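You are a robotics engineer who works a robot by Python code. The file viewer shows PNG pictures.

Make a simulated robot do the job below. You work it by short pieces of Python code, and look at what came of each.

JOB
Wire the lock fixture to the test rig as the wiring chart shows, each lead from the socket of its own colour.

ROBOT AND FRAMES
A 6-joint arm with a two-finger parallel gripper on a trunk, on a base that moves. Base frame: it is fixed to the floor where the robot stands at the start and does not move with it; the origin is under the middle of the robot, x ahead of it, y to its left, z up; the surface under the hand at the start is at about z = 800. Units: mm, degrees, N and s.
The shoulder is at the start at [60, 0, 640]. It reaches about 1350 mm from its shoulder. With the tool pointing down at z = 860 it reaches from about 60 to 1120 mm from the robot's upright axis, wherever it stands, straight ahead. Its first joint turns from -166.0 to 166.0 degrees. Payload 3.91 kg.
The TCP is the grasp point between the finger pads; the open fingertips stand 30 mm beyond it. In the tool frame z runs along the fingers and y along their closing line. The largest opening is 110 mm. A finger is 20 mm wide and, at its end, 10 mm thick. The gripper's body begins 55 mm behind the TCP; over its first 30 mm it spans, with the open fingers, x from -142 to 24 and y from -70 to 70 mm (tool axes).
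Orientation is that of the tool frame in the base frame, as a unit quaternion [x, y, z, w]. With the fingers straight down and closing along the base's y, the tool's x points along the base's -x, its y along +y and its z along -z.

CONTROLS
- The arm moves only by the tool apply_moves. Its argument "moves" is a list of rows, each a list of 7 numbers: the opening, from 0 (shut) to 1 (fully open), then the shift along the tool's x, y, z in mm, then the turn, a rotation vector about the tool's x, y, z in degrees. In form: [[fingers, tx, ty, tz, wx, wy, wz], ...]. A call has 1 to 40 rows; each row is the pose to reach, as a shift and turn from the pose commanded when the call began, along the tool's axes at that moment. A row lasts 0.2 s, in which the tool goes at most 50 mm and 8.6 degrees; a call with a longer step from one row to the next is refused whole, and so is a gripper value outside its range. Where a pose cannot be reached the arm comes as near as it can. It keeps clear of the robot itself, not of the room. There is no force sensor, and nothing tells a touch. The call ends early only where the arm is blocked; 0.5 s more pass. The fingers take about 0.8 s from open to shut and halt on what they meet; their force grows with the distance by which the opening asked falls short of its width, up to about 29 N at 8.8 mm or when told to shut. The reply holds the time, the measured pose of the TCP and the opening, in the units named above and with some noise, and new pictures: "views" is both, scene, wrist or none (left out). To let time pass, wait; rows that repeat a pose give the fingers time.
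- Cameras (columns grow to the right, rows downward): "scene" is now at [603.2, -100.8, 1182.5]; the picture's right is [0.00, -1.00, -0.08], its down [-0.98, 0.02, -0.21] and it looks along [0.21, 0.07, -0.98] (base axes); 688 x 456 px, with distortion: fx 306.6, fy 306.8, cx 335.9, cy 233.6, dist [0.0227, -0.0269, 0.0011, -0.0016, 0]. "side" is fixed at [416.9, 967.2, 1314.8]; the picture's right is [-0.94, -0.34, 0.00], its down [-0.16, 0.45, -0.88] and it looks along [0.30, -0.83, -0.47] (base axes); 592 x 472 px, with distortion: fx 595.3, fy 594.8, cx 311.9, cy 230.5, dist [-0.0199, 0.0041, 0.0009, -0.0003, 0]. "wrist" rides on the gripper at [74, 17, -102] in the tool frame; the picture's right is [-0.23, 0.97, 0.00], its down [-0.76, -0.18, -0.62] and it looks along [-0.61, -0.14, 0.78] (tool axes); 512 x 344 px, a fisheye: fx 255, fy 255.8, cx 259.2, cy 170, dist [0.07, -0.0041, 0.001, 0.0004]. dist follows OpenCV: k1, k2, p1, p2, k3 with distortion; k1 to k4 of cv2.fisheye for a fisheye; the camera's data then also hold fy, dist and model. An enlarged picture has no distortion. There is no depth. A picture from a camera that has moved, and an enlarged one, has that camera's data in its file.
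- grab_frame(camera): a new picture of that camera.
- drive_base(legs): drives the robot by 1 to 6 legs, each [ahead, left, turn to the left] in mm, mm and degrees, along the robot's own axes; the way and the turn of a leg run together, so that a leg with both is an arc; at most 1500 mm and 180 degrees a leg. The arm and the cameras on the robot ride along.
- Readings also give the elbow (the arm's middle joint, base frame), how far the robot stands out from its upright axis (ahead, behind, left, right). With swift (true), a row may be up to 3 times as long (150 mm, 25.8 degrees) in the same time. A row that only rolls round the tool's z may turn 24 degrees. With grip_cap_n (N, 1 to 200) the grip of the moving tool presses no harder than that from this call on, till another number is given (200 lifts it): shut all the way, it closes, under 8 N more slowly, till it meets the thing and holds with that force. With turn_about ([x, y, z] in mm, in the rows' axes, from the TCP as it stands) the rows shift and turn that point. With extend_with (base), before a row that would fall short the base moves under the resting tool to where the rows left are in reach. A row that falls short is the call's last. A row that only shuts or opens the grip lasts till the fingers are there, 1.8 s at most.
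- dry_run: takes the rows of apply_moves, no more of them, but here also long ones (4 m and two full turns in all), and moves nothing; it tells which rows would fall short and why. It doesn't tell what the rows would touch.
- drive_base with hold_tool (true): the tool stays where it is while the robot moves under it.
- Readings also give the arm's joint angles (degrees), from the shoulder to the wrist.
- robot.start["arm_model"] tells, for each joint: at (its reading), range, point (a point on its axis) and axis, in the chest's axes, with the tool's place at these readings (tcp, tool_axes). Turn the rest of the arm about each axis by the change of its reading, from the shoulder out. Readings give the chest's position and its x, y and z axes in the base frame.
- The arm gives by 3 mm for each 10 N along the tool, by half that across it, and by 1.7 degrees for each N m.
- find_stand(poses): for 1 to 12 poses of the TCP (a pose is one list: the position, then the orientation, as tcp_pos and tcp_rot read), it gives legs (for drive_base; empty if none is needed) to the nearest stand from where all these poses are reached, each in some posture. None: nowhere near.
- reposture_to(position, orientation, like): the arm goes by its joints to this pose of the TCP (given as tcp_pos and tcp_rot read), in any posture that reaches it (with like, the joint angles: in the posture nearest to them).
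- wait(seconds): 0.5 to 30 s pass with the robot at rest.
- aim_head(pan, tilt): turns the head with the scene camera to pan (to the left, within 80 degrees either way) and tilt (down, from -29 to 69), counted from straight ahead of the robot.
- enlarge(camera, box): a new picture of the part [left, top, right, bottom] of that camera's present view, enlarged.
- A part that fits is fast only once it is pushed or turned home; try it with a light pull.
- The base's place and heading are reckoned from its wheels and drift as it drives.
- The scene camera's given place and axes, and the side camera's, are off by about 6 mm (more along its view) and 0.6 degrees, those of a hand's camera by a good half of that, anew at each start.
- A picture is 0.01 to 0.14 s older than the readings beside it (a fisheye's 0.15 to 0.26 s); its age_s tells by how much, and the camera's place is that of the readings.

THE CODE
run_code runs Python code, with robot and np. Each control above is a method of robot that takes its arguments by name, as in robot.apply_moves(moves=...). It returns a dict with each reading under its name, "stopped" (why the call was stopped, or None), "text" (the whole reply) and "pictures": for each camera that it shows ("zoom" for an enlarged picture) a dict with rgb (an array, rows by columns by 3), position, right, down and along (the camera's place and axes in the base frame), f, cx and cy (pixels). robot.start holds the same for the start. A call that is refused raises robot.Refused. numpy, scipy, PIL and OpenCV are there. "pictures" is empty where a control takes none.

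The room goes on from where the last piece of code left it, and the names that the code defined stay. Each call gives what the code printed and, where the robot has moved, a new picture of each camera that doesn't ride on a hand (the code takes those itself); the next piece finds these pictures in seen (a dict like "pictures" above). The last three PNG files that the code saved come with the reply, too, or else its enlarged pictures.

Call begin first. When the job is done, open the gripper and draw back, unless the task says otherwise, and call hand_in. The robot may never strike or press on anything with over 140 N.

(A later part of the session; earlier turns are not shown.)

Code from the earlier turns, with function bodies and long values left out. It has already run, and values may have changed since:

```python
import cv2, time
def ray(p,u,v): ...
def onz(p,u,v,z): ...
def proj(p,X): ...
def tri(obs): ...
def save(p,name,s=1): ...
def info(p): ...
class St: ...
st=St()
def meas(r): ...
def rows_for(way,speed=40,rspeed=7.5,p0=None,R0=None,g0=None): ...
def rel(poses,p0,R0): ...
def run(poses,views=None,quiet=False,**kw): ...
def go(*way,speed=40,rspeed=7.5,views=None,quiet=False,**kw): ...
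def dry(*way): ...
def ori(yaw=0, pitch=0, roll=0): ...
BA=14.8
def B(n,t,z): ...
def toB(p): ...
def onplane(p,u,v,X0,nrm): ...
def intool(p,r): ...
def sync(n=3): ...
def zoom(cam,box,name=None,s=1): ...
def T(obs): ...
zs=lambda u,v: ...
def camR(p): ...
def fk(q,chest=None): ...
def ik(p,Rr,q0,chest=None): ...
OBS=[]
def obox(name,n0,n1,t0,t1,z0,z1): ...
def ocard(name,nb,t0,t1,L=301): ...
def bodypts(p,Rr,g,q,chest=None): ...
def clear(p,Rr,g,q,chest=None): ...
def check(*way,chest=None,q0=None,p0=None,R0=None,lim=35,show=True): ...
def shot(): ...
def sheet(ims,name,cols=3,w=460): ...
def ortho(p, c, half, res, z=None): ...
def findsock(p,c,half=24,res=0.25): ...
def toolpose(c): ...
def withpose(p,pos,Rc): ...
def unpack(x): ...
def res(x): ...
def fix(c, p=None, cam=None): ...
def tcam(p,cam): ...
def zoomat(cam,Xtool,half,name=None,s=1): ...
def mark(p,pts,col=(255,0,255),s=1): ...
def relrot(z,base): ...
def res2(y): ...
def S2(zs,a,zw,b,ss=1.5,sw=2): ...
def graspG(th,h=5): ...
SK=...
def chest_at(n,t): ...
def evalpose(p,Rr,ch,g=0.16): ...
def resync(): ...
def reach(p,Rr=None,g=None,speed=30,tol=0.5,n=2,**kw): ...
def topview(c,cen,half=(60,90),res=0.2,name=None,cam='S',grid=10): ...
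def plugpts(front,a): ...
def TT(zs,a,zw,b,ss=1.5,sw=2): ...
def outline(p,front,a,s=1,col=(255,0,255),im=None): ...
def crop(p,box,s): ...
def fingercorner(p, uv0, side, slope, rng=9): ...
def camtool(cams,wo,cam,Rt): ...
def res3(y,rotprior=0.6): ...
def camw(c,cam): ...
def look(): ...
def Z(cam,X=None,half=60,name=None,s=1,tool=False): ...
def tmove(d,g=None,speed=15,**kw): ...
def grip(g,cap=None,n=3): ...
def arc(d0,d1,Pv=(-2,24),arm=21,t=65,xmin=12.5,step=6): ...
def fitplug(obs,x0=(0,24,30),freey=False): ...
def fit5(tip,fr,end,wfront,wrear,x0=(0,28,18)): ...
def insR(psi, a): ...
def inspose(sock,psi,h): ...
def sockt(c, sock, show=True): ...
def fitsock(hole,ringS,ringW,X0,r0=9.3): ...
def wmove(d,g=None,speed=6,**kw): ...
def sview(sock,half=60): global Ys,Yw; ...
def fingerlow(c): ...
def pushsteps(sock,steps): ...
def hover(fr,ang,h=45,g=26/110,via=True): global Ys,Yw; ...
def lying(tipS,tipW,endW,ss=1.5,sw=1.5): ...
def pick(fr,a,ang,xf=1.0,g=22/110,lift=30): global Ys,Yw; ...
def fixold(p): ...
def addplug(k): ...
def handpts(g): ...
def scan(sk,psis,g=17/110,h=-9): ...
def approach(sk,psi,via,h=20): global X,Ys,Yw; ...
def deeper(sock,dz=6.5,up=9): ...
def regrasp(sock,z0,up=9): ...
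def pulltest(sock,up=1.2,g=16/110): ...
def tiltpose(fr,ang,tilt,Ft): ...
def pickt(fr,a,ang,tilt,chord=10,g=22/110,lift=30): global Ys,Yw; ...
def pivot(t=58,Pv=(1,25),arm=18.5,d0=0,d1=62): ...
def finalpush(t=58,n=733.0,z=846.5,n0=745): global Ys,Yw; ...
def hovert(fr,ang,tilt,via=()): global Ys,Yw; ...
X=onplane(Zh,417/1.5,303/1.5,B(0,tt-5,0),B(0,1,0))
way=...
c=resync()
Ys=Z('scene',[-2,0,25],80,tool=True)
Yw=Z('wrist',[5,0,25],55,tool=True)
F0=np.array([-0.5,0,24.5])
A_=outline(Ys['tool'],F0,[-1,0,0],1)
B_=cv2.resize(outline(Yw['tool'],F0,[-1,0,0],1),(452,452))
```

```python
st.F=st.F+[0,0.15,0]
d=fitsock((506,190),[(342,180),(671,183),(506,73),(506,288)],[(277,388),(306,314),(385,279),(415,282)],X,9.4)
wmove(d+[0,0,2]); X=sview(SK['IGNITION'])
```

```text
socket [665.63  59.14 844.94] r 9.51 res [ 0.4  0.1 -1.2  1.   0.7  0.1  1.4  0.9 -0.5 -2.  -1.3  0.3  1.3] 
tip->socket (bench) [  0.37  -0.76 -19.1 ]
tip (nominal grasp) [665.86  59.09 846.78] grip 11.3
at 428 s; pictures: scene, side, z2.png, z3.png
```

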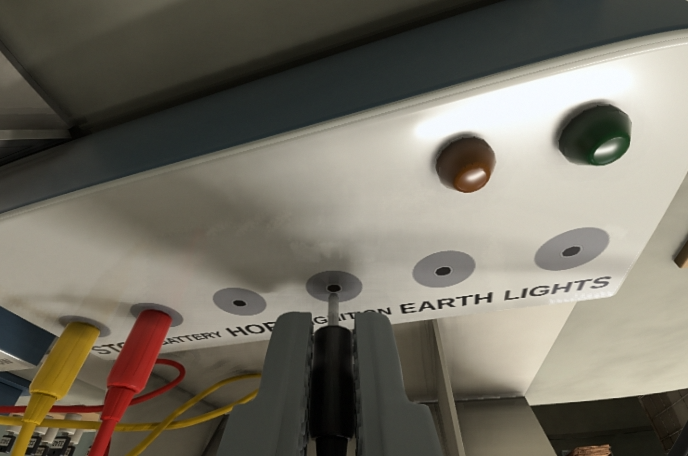

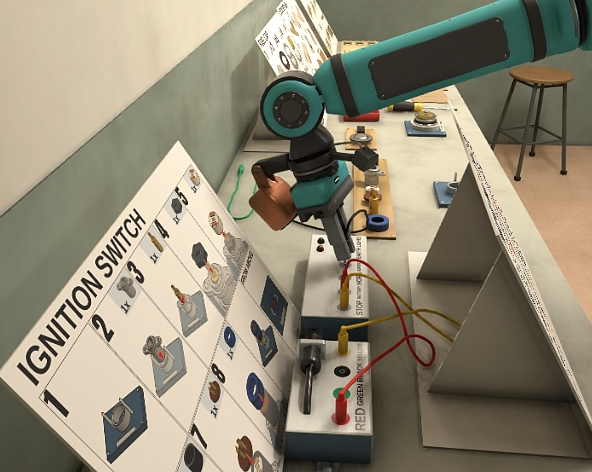

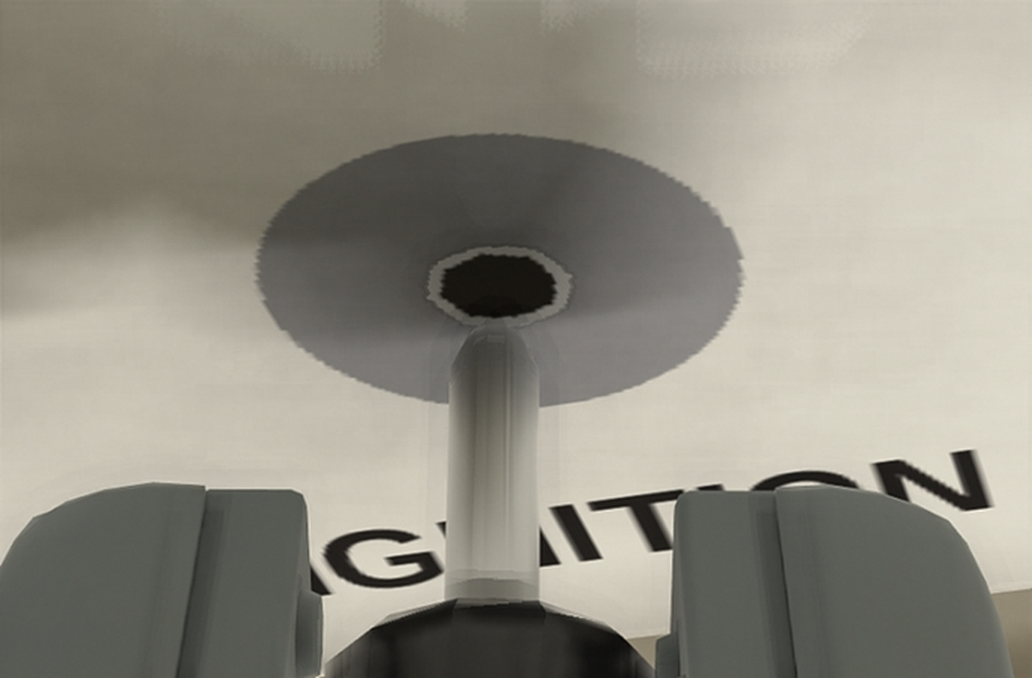

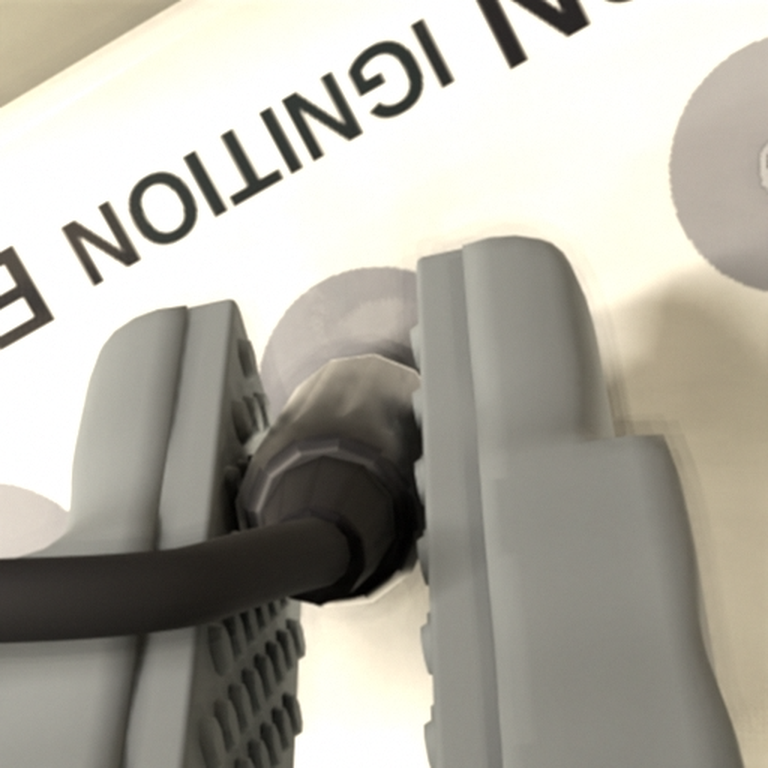

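```python
d=fitsock((499,286),[(256,268),(744,272),(498,133)],[(262,368),(296,300),(378,266),(414,270)],X,9.45)
wmove(d*[1,1,0]+[0,0,-0.5],speed=2); wmove([0,0,-5.3],speed=1.5); X=sview(SK['IGNITION']); print('cmd-true',toB(st.p-st.c['tp']),'finger gap',fingerlow(st.c))
```

```text
socket [665.62  59.14 844.32] r 9.59 res [ 0.5 -0.4 -1.2  1.2  0.8 -0.5  1.3  1.3 -2.8 -1.2  0.6  1.7] 
tip->socket (bench) [-0.24  0.05 -2.47]
tip (nominal grasp) [665.8   59.48 842.2 ] grip 11.3
cmd-true [-0.52 -0.31 -1.04] finger gap 8.056641823144242
at 430 s; pictures: scene, side, z2.png, z3.png
```

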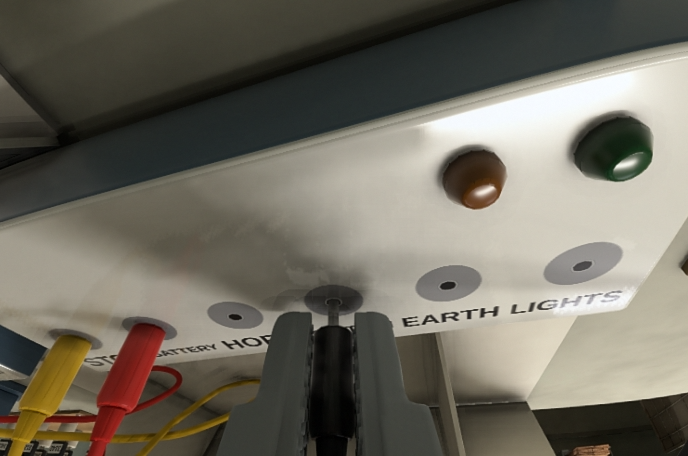

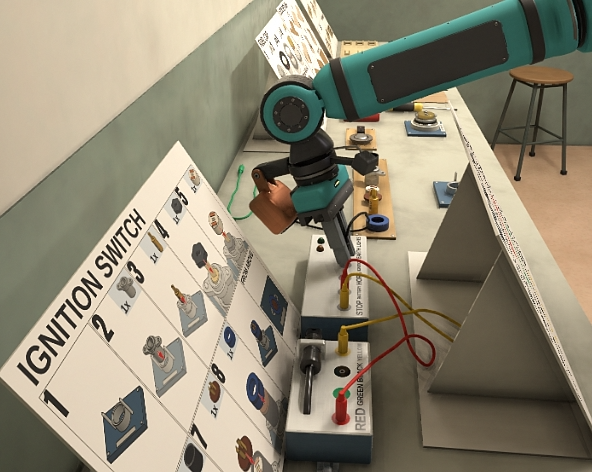

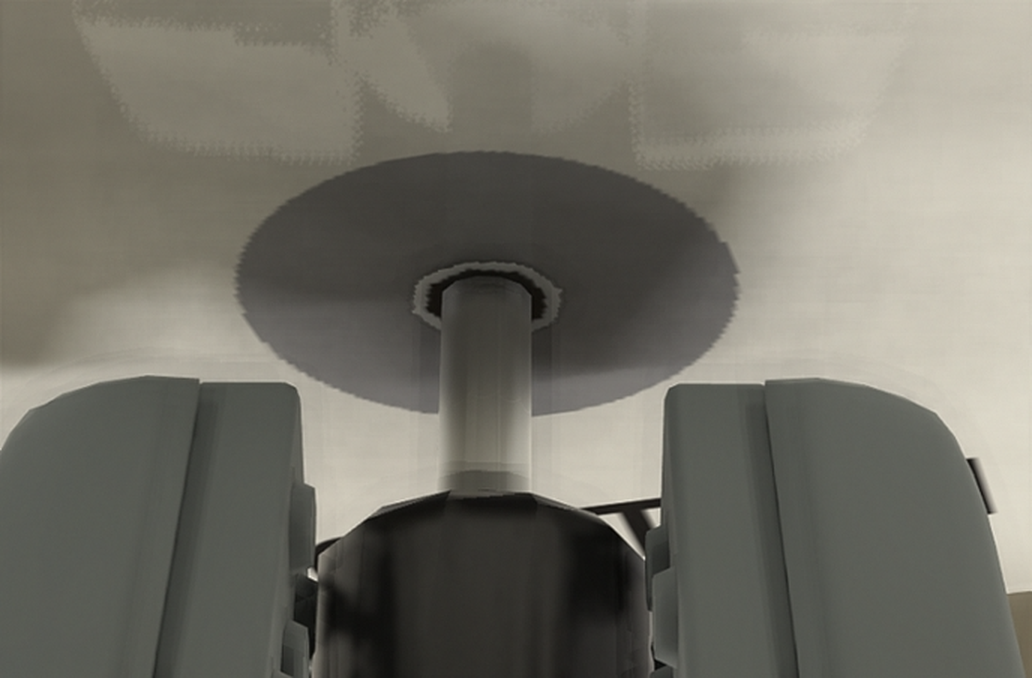

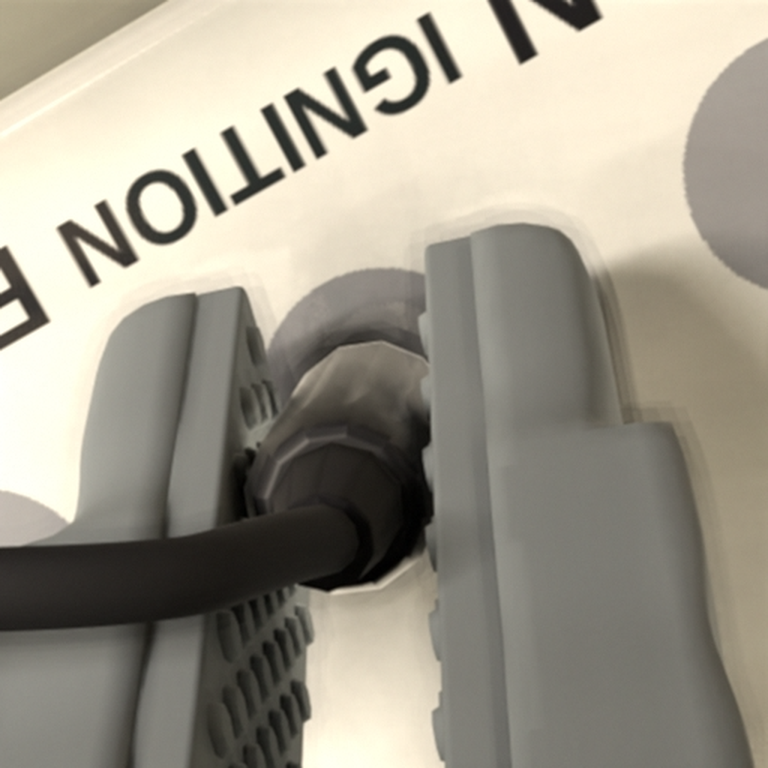

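```python
z0=deeper(SK['IGNITION'],6.5)
wmove([0,0,1.5],speed=2); regrasp(SK['IGNITION'],z0,8)
pushsteps(SK['IGNITION'],[5,4,2,1.5])
```

```text
cmd-true [-0.68  0.24 -2.07] finger gap 2.6
grip 16.0
grip 10.8
cmd-true [-0.93  0.49 -0.28] finger gap 10.3
step 5 cmd-true [-0.99  0.24 -4.12] finger gap 9.2 10.8
step 4 cmd-true [-1.   -0.42 -3.66] finger gap 4.7 10.8
step 2 cmd-true [-0.54 -0.3  -5.37] finger gap 4.4 10.8
step 1.5 cmd-true [-0.6  -0.36 -6.86] finger gap 4.4 10.8
at 441 s; pictures: scene, side, z2.png, z1.png
```

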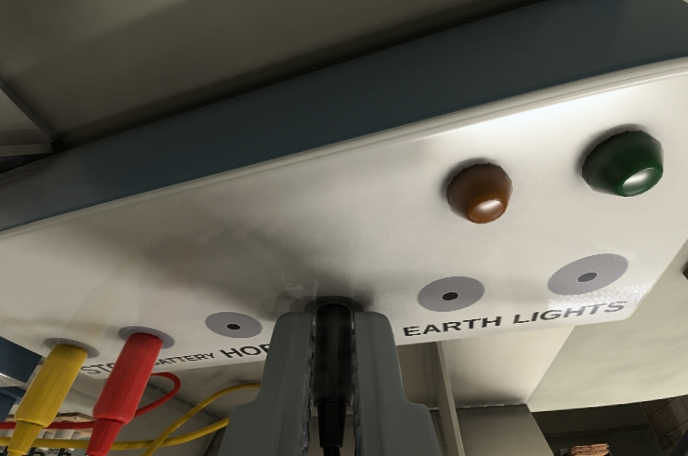

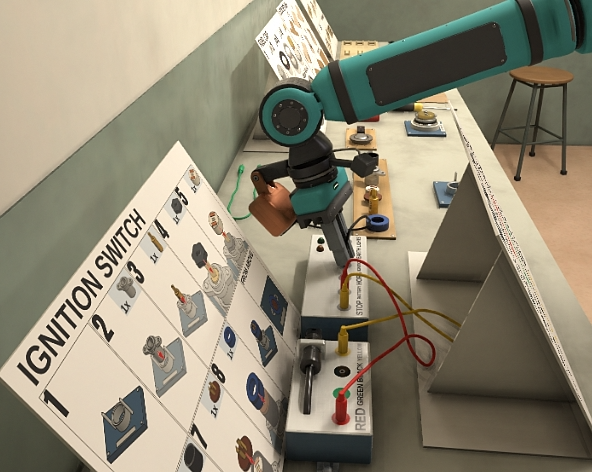

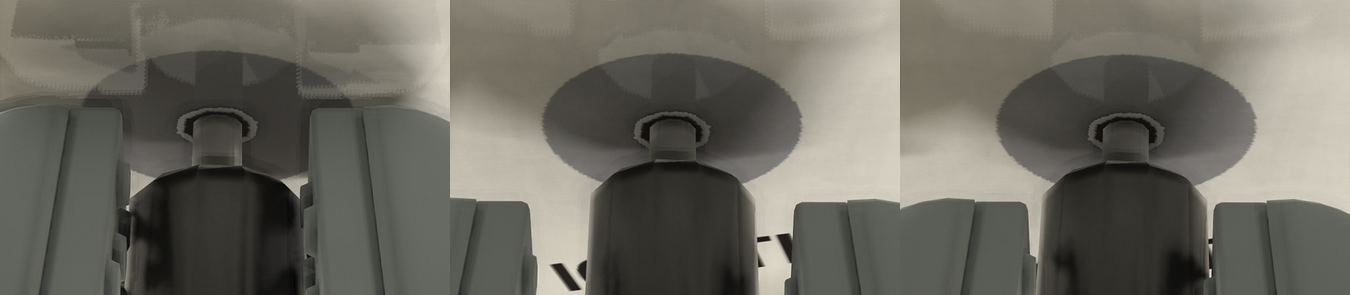

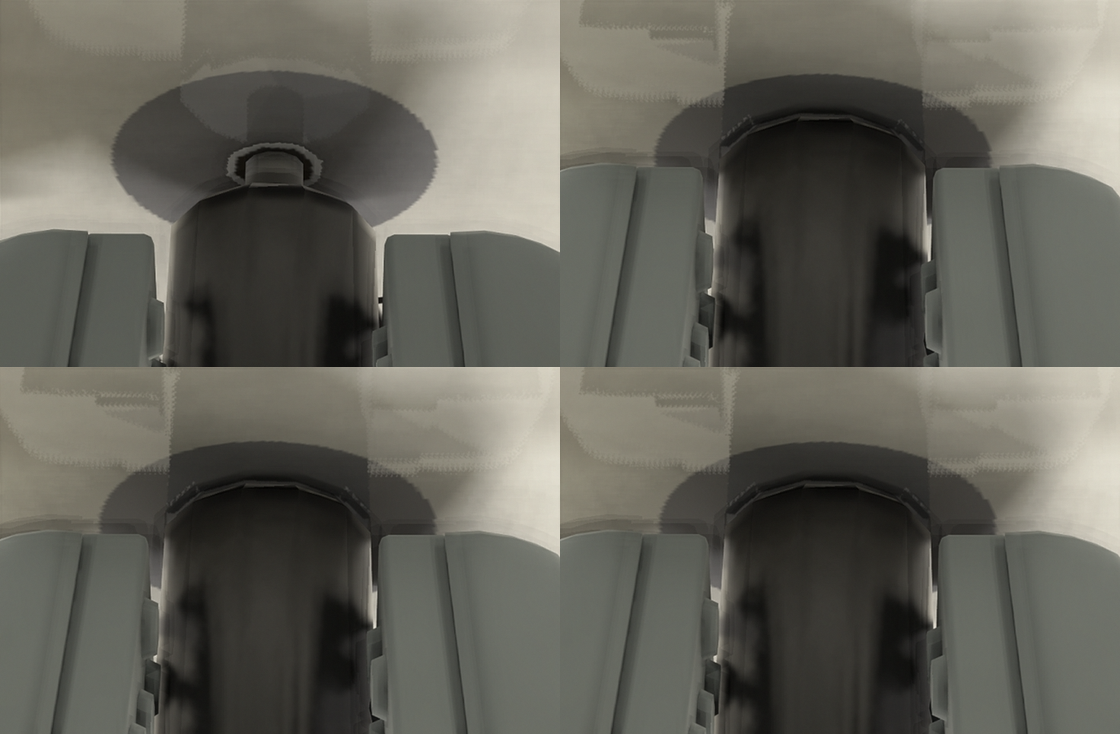

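```python
pulltest(SK['IGNITION'],g=20/110)
p0=st.p.copy()
way=[(p0+st.R.apply([0,0,-25]),None,None,6),(p0+st.R.apply([-8,0,-60])+[0,0,25],None,None,10),(p0+st.R.apply([-8,0,-60])+[0,0,70],None),(B(770,-170,1000),ori(BA-10,15))]
check(*way); go(*way,speed=15,rspeed=5); addplug('IGNITION'); c=resync(); topview(c,(790,-200,806),(150,240),0.48,'z2.png',grid=20)
```

```text
pull: cmd-true [-0.35 -0.39  0.76] finger gap 4.4 -> 4.9
grip 19.7
clear [('finger-rig', 10), ('finger-lamps', 33)] jmargin [145.  92.  48. 157.  12. 153.] ikerr 0.0 qend [-2.  8.  0. 89.  1. 68. -3.] min|pitch| 68.0
t 452.8 pos [ 788.3   32.  1000.6] err [ 0.42 -0.33  0.6 ] rot err [-0.08  0.16  0.16] grip 19.7 j [-2.4, 7.5, 0.0, 89.4, 0.6, 68.0, -2.7]
at 453 s; pictures: scene, side, z1.png, z2.png
```

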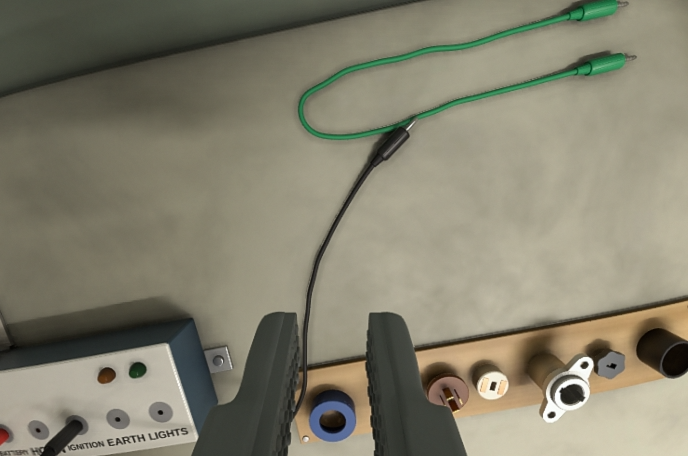

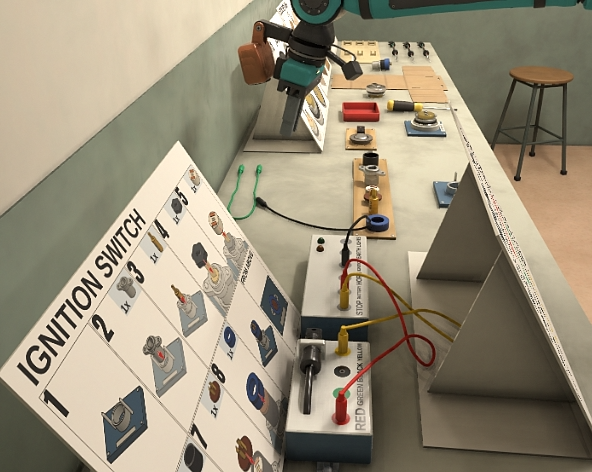

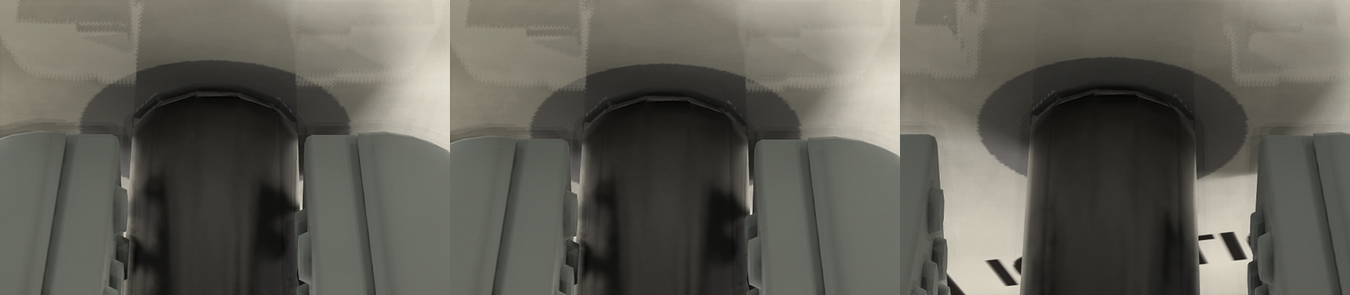

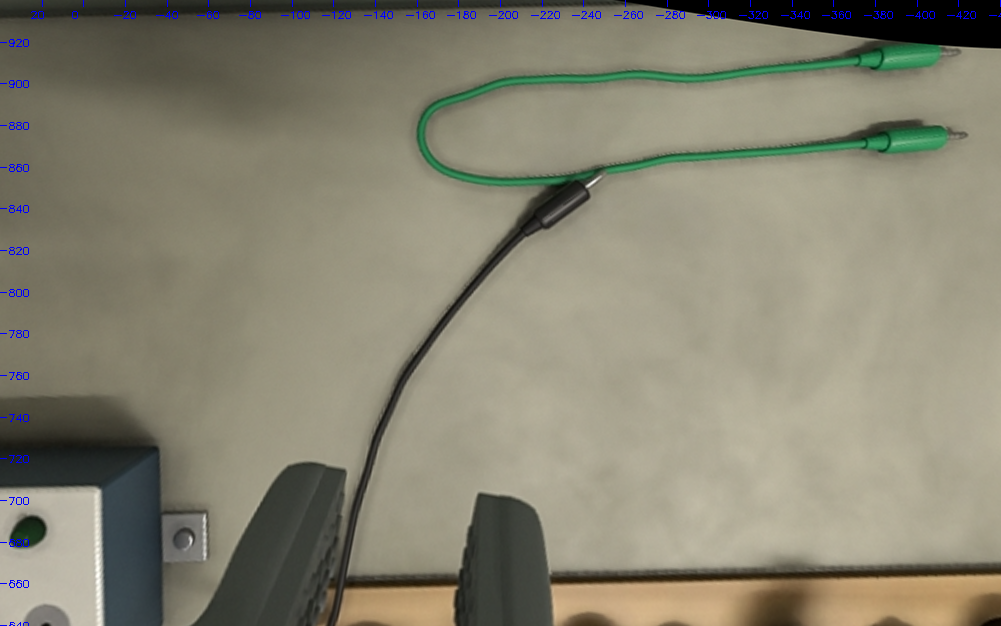

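```python
ang=-52; a=B(np.cos(np.radians(ang)),np.sin(np.radians(ang)),0); fr=B(849,-239,806)
tg=fr-17*a; tg[2]=875; Rg=ori(BA+ang)
way=[(tg+[0,0,70],Rg,22/110),(tg,Rg)]; check(*way); go(*way,speed=20); c=resync()
Ys=Z('scene',fr-8*a,100,'z2.png',1.5); Yw=Z('wrist',fr-8*a,60,'z3.png',1.5)
```

```text
clear [('head-wall', 15), ('body-wall', 27)] jmargin [162.  93.  59. 163.  32. 135.] ikerr 0.0 qend [ 0. 22.  0. 82.  0. 76. 37.] min|pitch| 69.0
t 456.3 pos [869.5  -3.5 875. ] err [1.16 0.42 0.  ] rot err [0.25 0.04 0.22] grip 21.7 j [0.3, 21.6, 0.0, 82.5, 0.3, 75.4, 36.7]
at 457 s; pictures: scene, side, z2.png, z3.png
```

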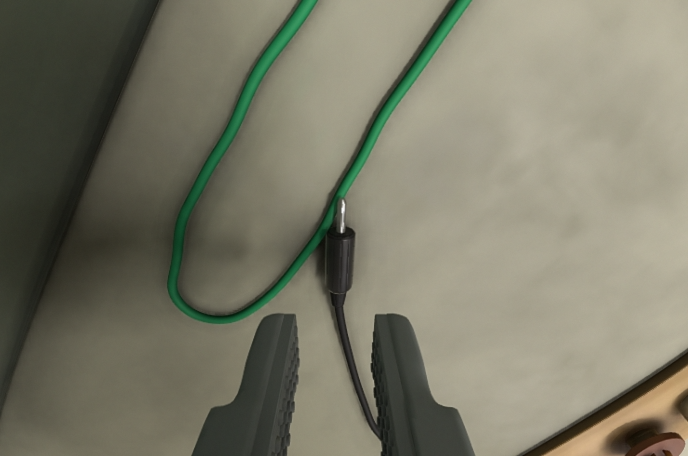

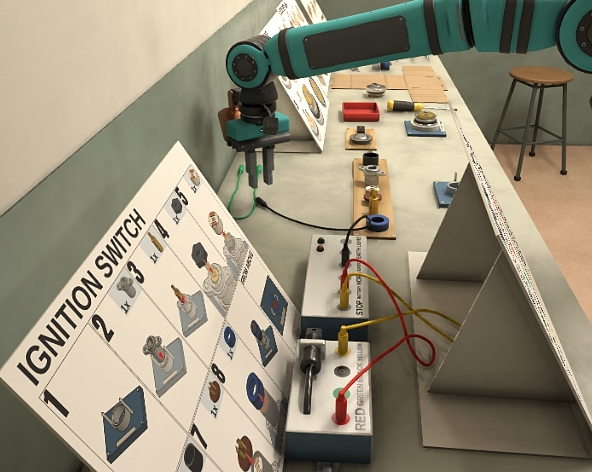

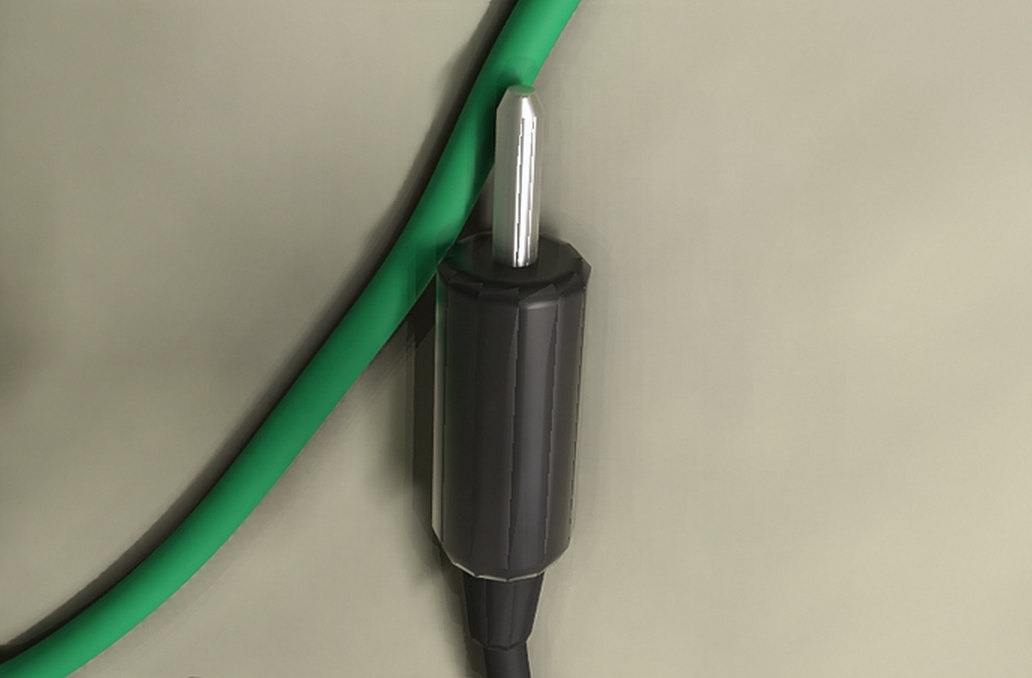

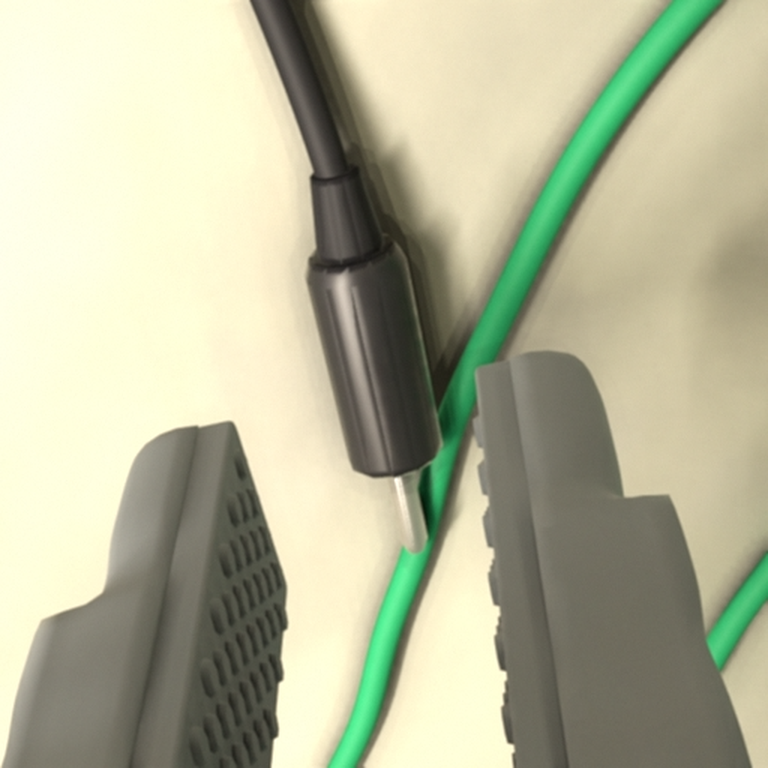

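```python
fr,a,ang=lying((521,90),(416,551),(334,172))
tg=fr-18*a; tg[2]=fr[2]+27.8; Rg=ori(BA+ang)
go((tg+[0,0,15],Rg,19/110),speed=10,quiet=True); resync(); go((tg,Rg),speed=5); r=grip(0,6,6)
assert 9<r['grip_width']<13
z0=st.p[2]
go((st.p+[0,0,12],None),(B(790,-185,z0+12),ori(BA-50)),(B(790,-185,z0-0.5),ori(BA-50)),speed=5,quiet=True)
grip(24/110,n=3); wmove([0,0,35],speed=10); wmove(14*a,speed=10); c=resync()
fr=B(790,-185,806)+18*a
Ys=Z('scene',fr-8*a,100,'z2.png',1.5); Yw=Z('wrist',fr-8*a,60,'z3.png',1.5)
```

```text
tip [ 857.46 -250.59  806.37] [0.1, 0.1] len 49.7 ang -53.8
t 459.6 pos [871.2  -2.1 834.1] err [ 2.89  1.13 -0.07] rot err [ 0.18  0.18 -0.01] grip 18.8 j [0.2, 22.6, 0.0, 85.5, 0.0, 71.9, 38.8]
grip 11.6
grip 23.7
at 469 s; pictures: scene, side, z2.png, z3.png
```

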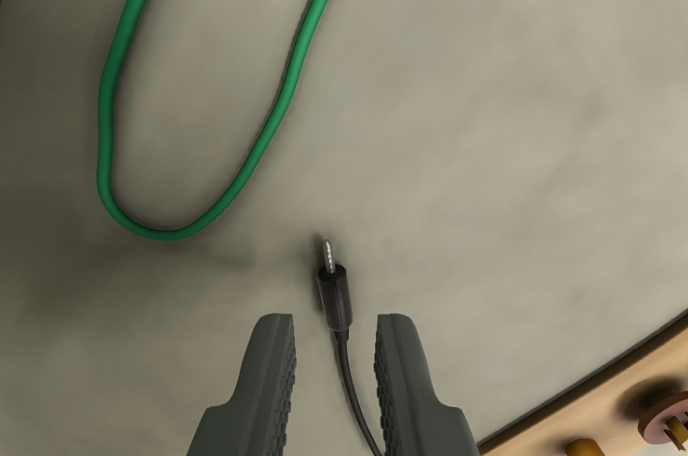

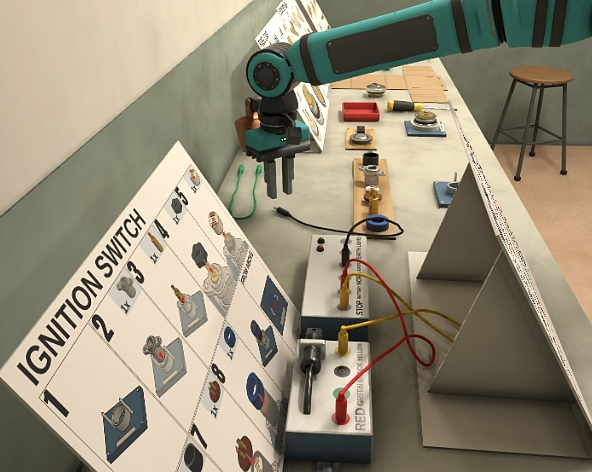

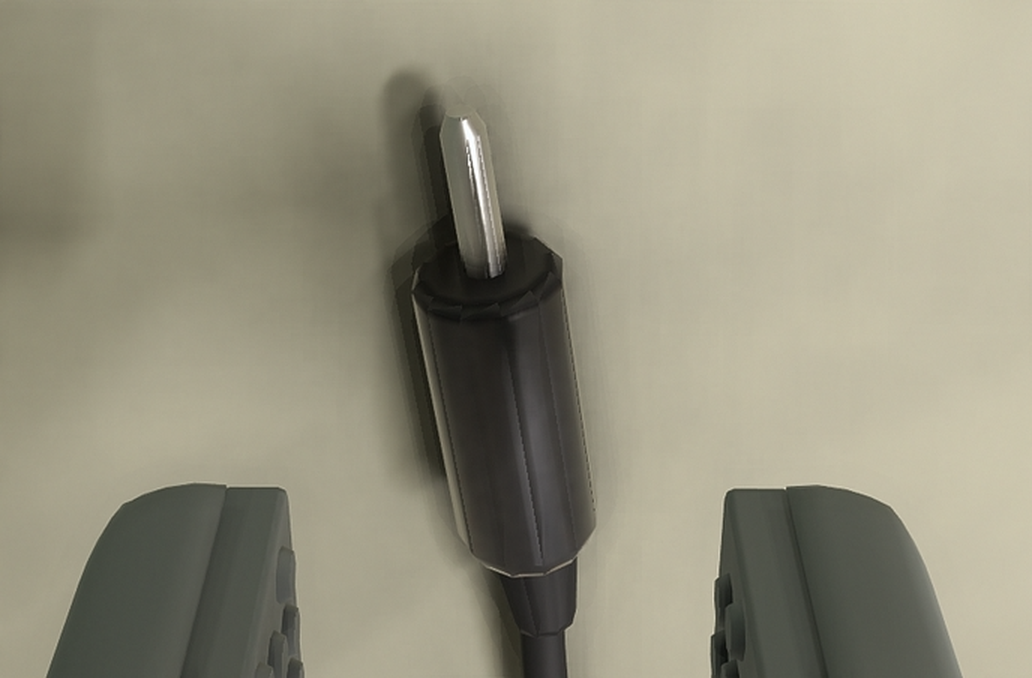

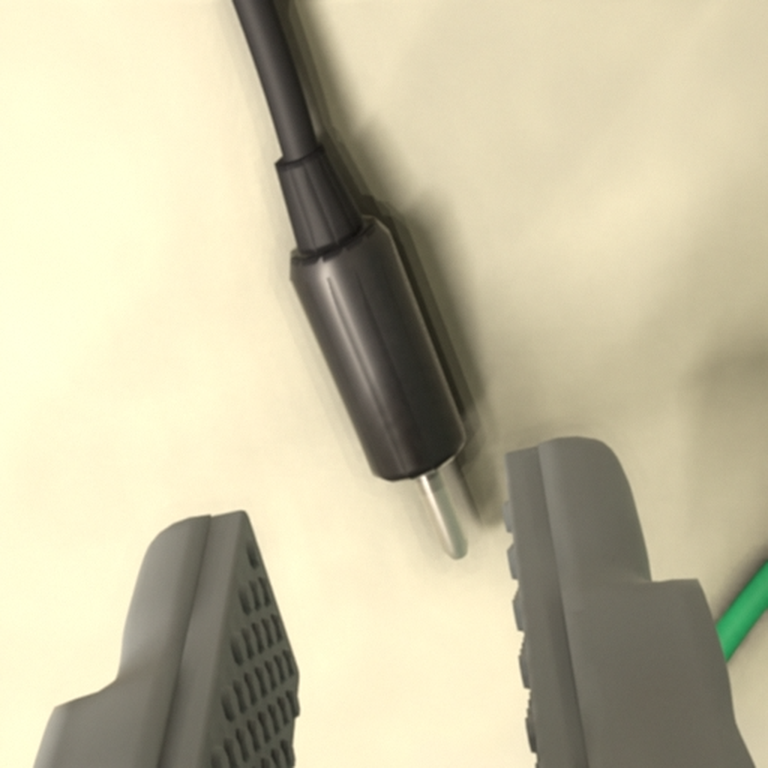

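```python
fr,a,ang=lying((458,112),(458,555),(300,158))
pick(fr,a,ang,xf=0.0,lift=25)
way=[(st.p+[0,0,70],None),(B(790,-60,980),ori(BA-20)),(B(746,58,950),ori(BA))]
check(*way); go(*way,speed=15,rspeed=5); c=resync(); zoom('side',[270,160,470,350],'z2.png',1.5)
```

```text
tip [ 812.61 -207.25  805.91] [0.1, 0.1] len 49.1 ang -42.8
t 473.1 pos [827.3  14.2 831.5] err [0.89 0.53 1.09] rot err [-0.22 -0.42  0.07] grip 24.0 j [-1.1, 18.6, 0.0, 91.7, -0.1, 69.2, 29.0]
grip 11.3
11.3
clear [] jmargin [143.  94.  55. 164.  32. 143.] ikerr 0.0 qend [-21.  10.   0.  92.  -0.  79.   6.] min|pitch| 73.0
t 483.2 pos [708.8 249.5 949.5] err [ 2.37  2.86 -0.5 ] rot err [-0.01  0.11 -0.1 ] grip 11.3 j [-21.1, 9.5, 0.0, 91.4, -0.1, 78.9, 6.4]
at 484 s; pictures: scene, side, z1.png, z2.png
```

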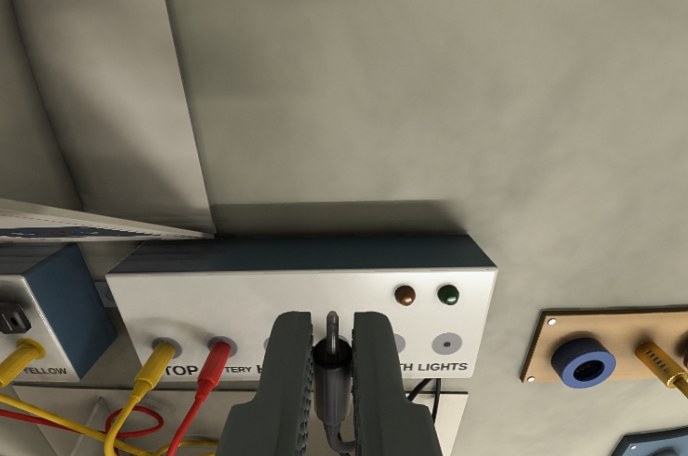

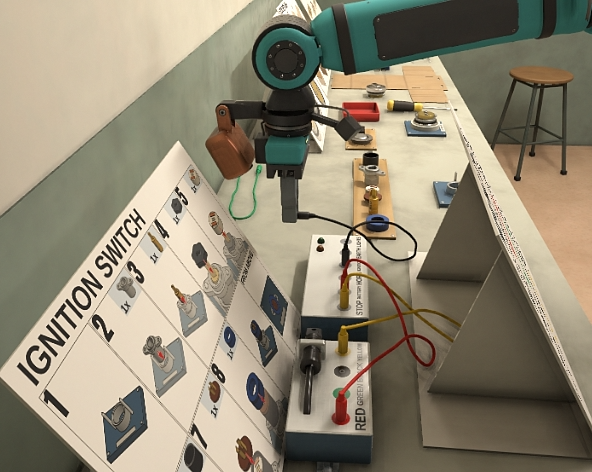

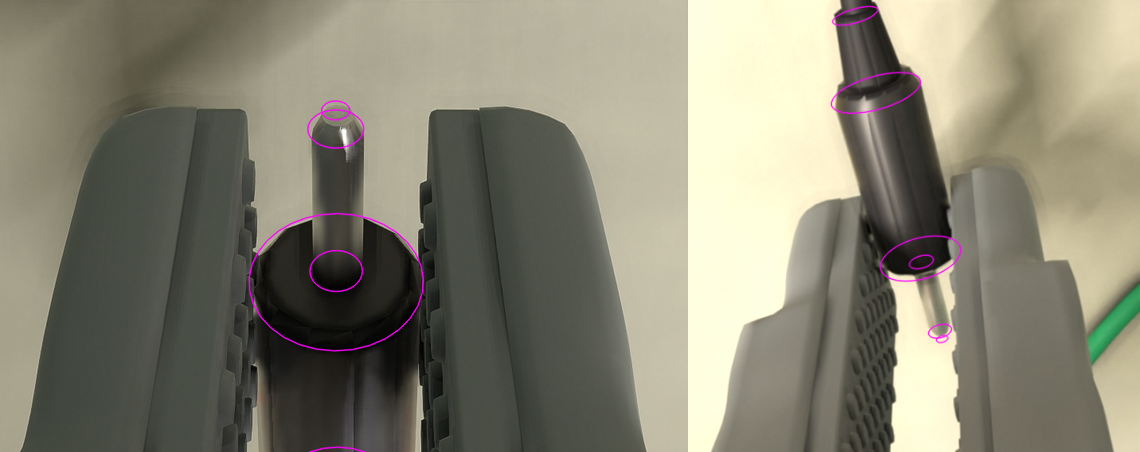

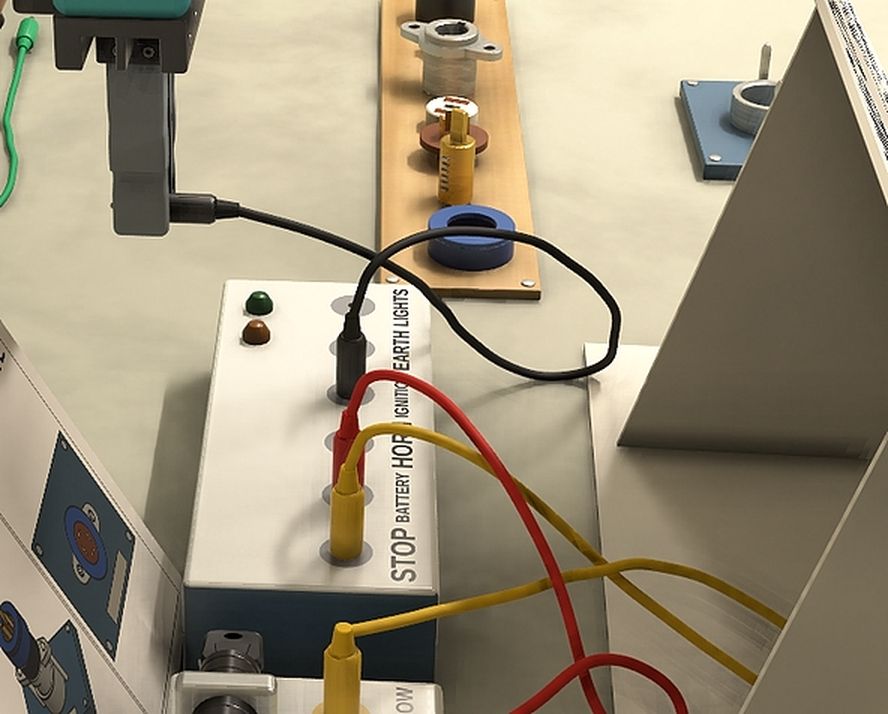

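```python
pivot(t=48,Pv=(2.8,25),arm=18.5,d0=0,d1=68)
finalpush(t=48,n0=744)
```

```text
arc end [739.4   47.4  854.02] cmd [737.79  48.   854.29]
push end [734.56  47.82 846.26]
11.1
at 498 s; pictures: scene, side, z2.png, z3.png
```

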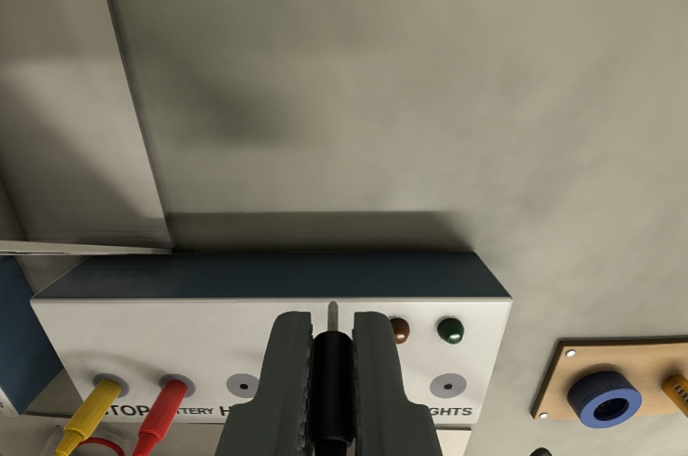

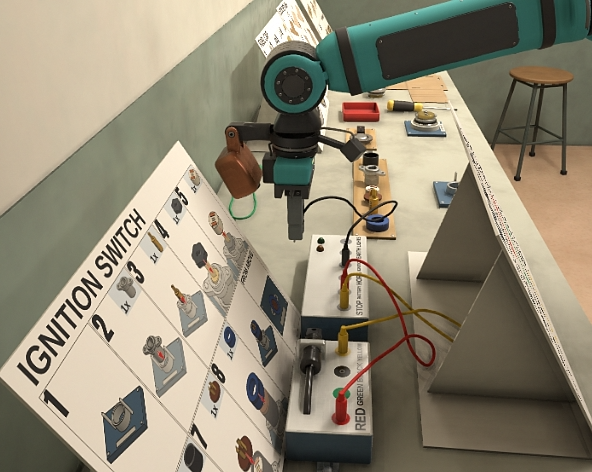

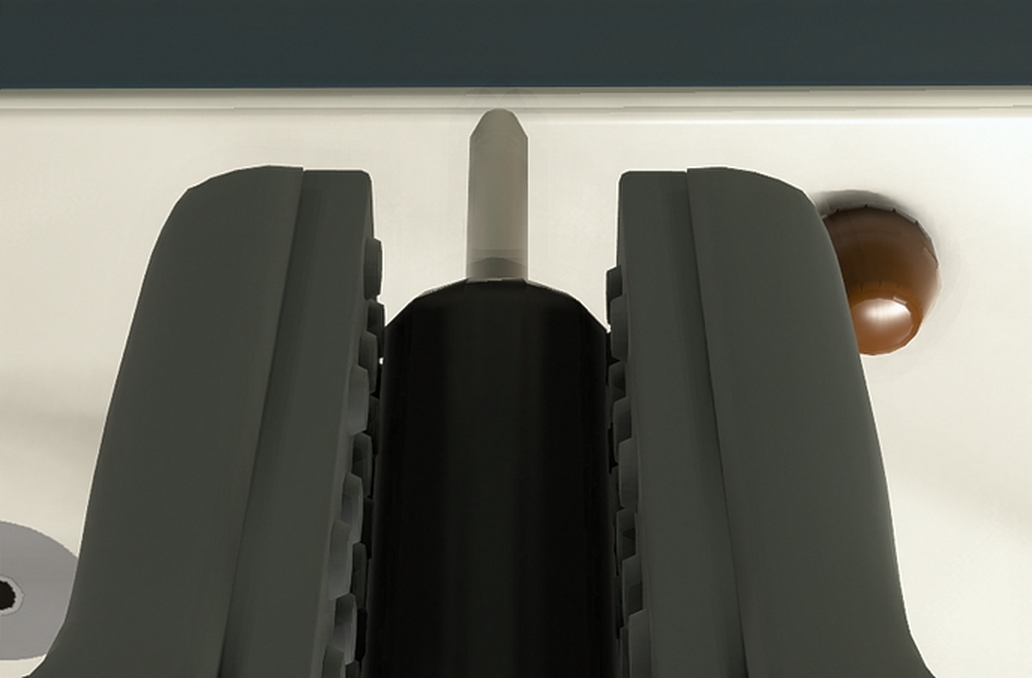

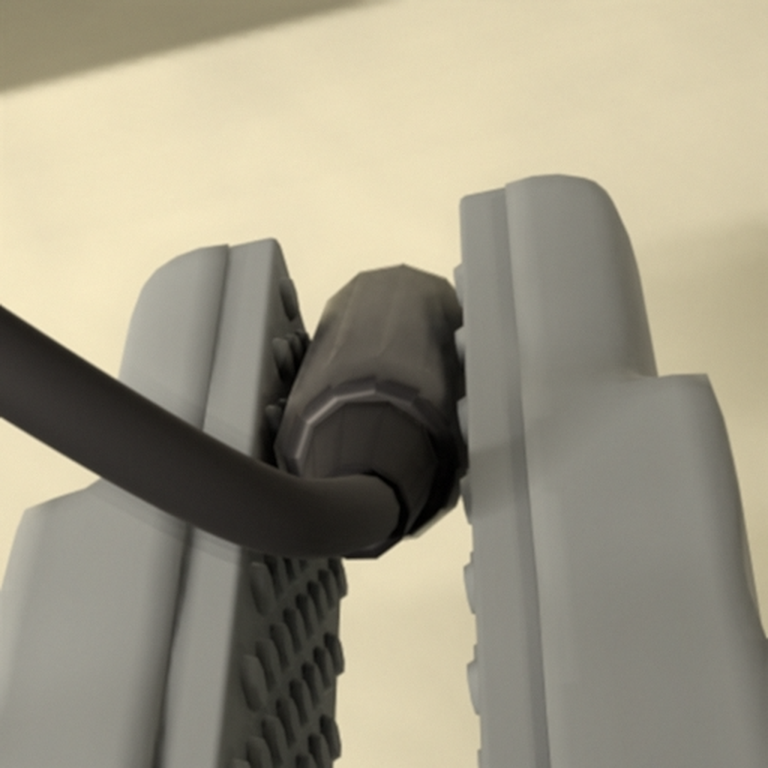

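```python
F,a_=fit5((498,109),(498,279),(361,513),(400,264),None)
def seg(name,p,q,r=2.5):
    p,q=np.array(p,float),np.array(q,float); d=q-p; L=np.linalg.norm(d); e1=d/L; e2=np.cross([0,0,1],e1); e2/=np.linalg.norm(e2)
    OBS.append((name,(p+q)/2,np.array([L/2,r,r]),np.stack([e1,e2,np.cross(e1,e2)],1)))
seg('redcable',(660,366,881),(603,240,872))
scan('K',(-60,-50,-40,35,45,55,65,75,90))
```

```text
front [ 0.36  0.06 28.6 ] theta 15.0 ay -0.003 res 0.08
-60 [('finger-cyl', 0), ('finger-plugY', 7), ('finger-bracket', 8), ('finger-redcable', 12), ('finger-tail', 15), ('finger-cyl2', 19), ('head-key', 28), ('forearm-chart', 28)]
-50 [('finger-cyl', 0), ('finger-plugY', 1), ('finger-bracket', 10), ('finger-tail', 13), ('finger-redcable', 15), ('finger-cyl2', 21), ('head-igncard', 28), ('head-key', 28), ('head-cyl2', 28)]
-40 [('finger-plugY', 0), ('finger-cyl', 0), ('finger-tail', 10), ('finger-bracket', 12), ('head-igncard', 17), ('finger-redcable', 19), ('finger-cyl2', 21), ('head-bracket', 27), ('head-cyl2', 28), ('head-key', 29)]
35 [('finger-cyl', 0), ('finger-bracket', 2), ('finger-redcable', 6), ('finger-plugY', 10), ('head-igncard', 11), ('finger-cyl2', 13), ('finger-tail', 19), ('finger-key', 26)]
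45 [('finger-cyl', 0), ('finger-bracket', 3), ('finger-redcable', 5), ('finger-plugY', 11), ('finger-cyl2', 14), ('finger-tail', 18), ('head-igncard', 22), ('finger-key', 27), ('head-tail', 28)]
55 [('finger-cyl', 0), ('finger-bracket', 4), ('finger-redcable', 4), ('finger-plugY', 13), ('finger-cyl2', 14), ('finger-tail', 15), ('head-tail', 26), ('finger-key', 27), ('head-plugR', 27), ('forearm-chart', 29), ('head-redcable', 30)]
65 [('finger-cyl', 0), ('finger-redcable', 5), ('finger-bracket', 5), ('finger-tail', 12), ('finger-plugY', 15), ('finger-cyl2', 15), ('head-plugR', 17), ('head-redcable', 20), ('head-tail', 26), ('finger-key', 27), ('forearm-chart', 27)]
75 [('finger-cyl', 0), ('finger-redcable', 2), ('finger-bracket', 6), ('head-plugR', 9), ('finger-tail', 9), ('head-redcable', 12), ('finger-cyl2', 16), ('finger-plugY', 18), ('forearm-chart', 24), ('head-tail', 27), ('finger-key', 28)]
90 [('finger-redcable', 0), ('finger-cyl', 2), ('head-plugR', 7), ('finger-bracket', 8), ('head-redcable', 8), ('finger-tail', 11), ('finger-cyl2', 18), ('forearm-chart', 20), ('finger-plugY', 21)]
at 498 s; pictures: z1.png
```

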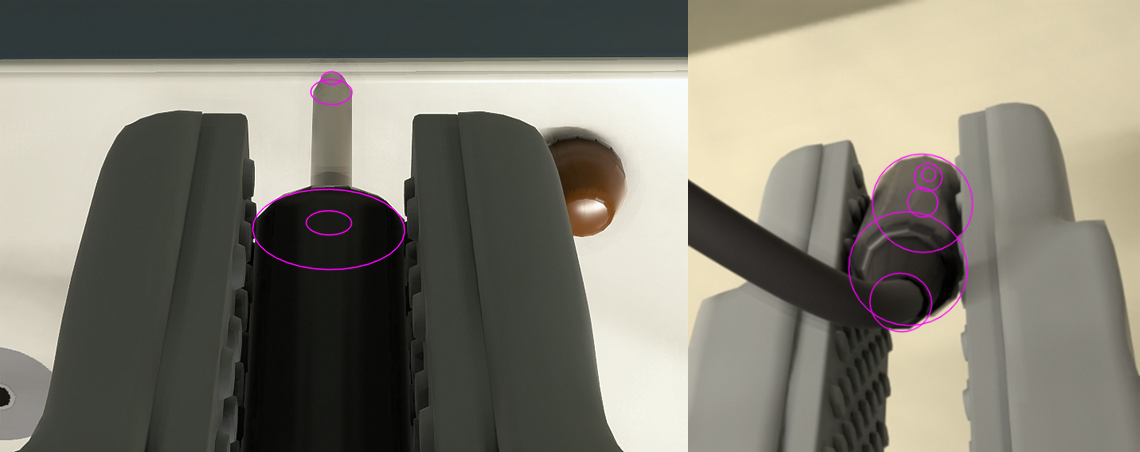

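```python
OBS[:]=[o for o in OBS if o[0]!='cyl']; obox('cyl',686.5,709.5,278,307,844,863); obox('cyltop',690,706,278,307,863,869)
scan('K',(55,))
way=[(B(700,55,1010),ori(BA)),(B(645,140,1040),ori(BA+15,-5)),(B(640,260,1010),ori(BA+40,-8))]
check(*way); go(*way,speed=15,rspeed=5); c=resync(); zoom('side',[290,200,490,420],'z1.png',1.5)
```

```text
55 [('finger-cyltop', 0), ('finger-cyl', 1), ('finger-bracket', 4), ('finger-redcable', 4), ('finger-plugY', 13), ('finger-cyl2', 14), ('finger-tail', 15), ('head-tail', 26), ('finger-key', 27), ('head-plugR', 27), ('forearm-chart', 29), ('head-redcable', 30)]
clear [] jmargin [123.  87.  52. 162.  23. 158.] ikerr 0.0 qend [-41.   7.   0.  89.  -2.  92. -14.] min|pitch| 76.0
t 503.7 pos [ 553.4  415.6 1010.8] err [1.05 0.74 0.8 ] rot err [-0.17 -0.23 -0.62] grip 11.1 j [-40.9, 7.1, 0.0, 88.4, -2.2, 92.0, -13.4]
at 504 s; pictures: scene, side, z1.png
```

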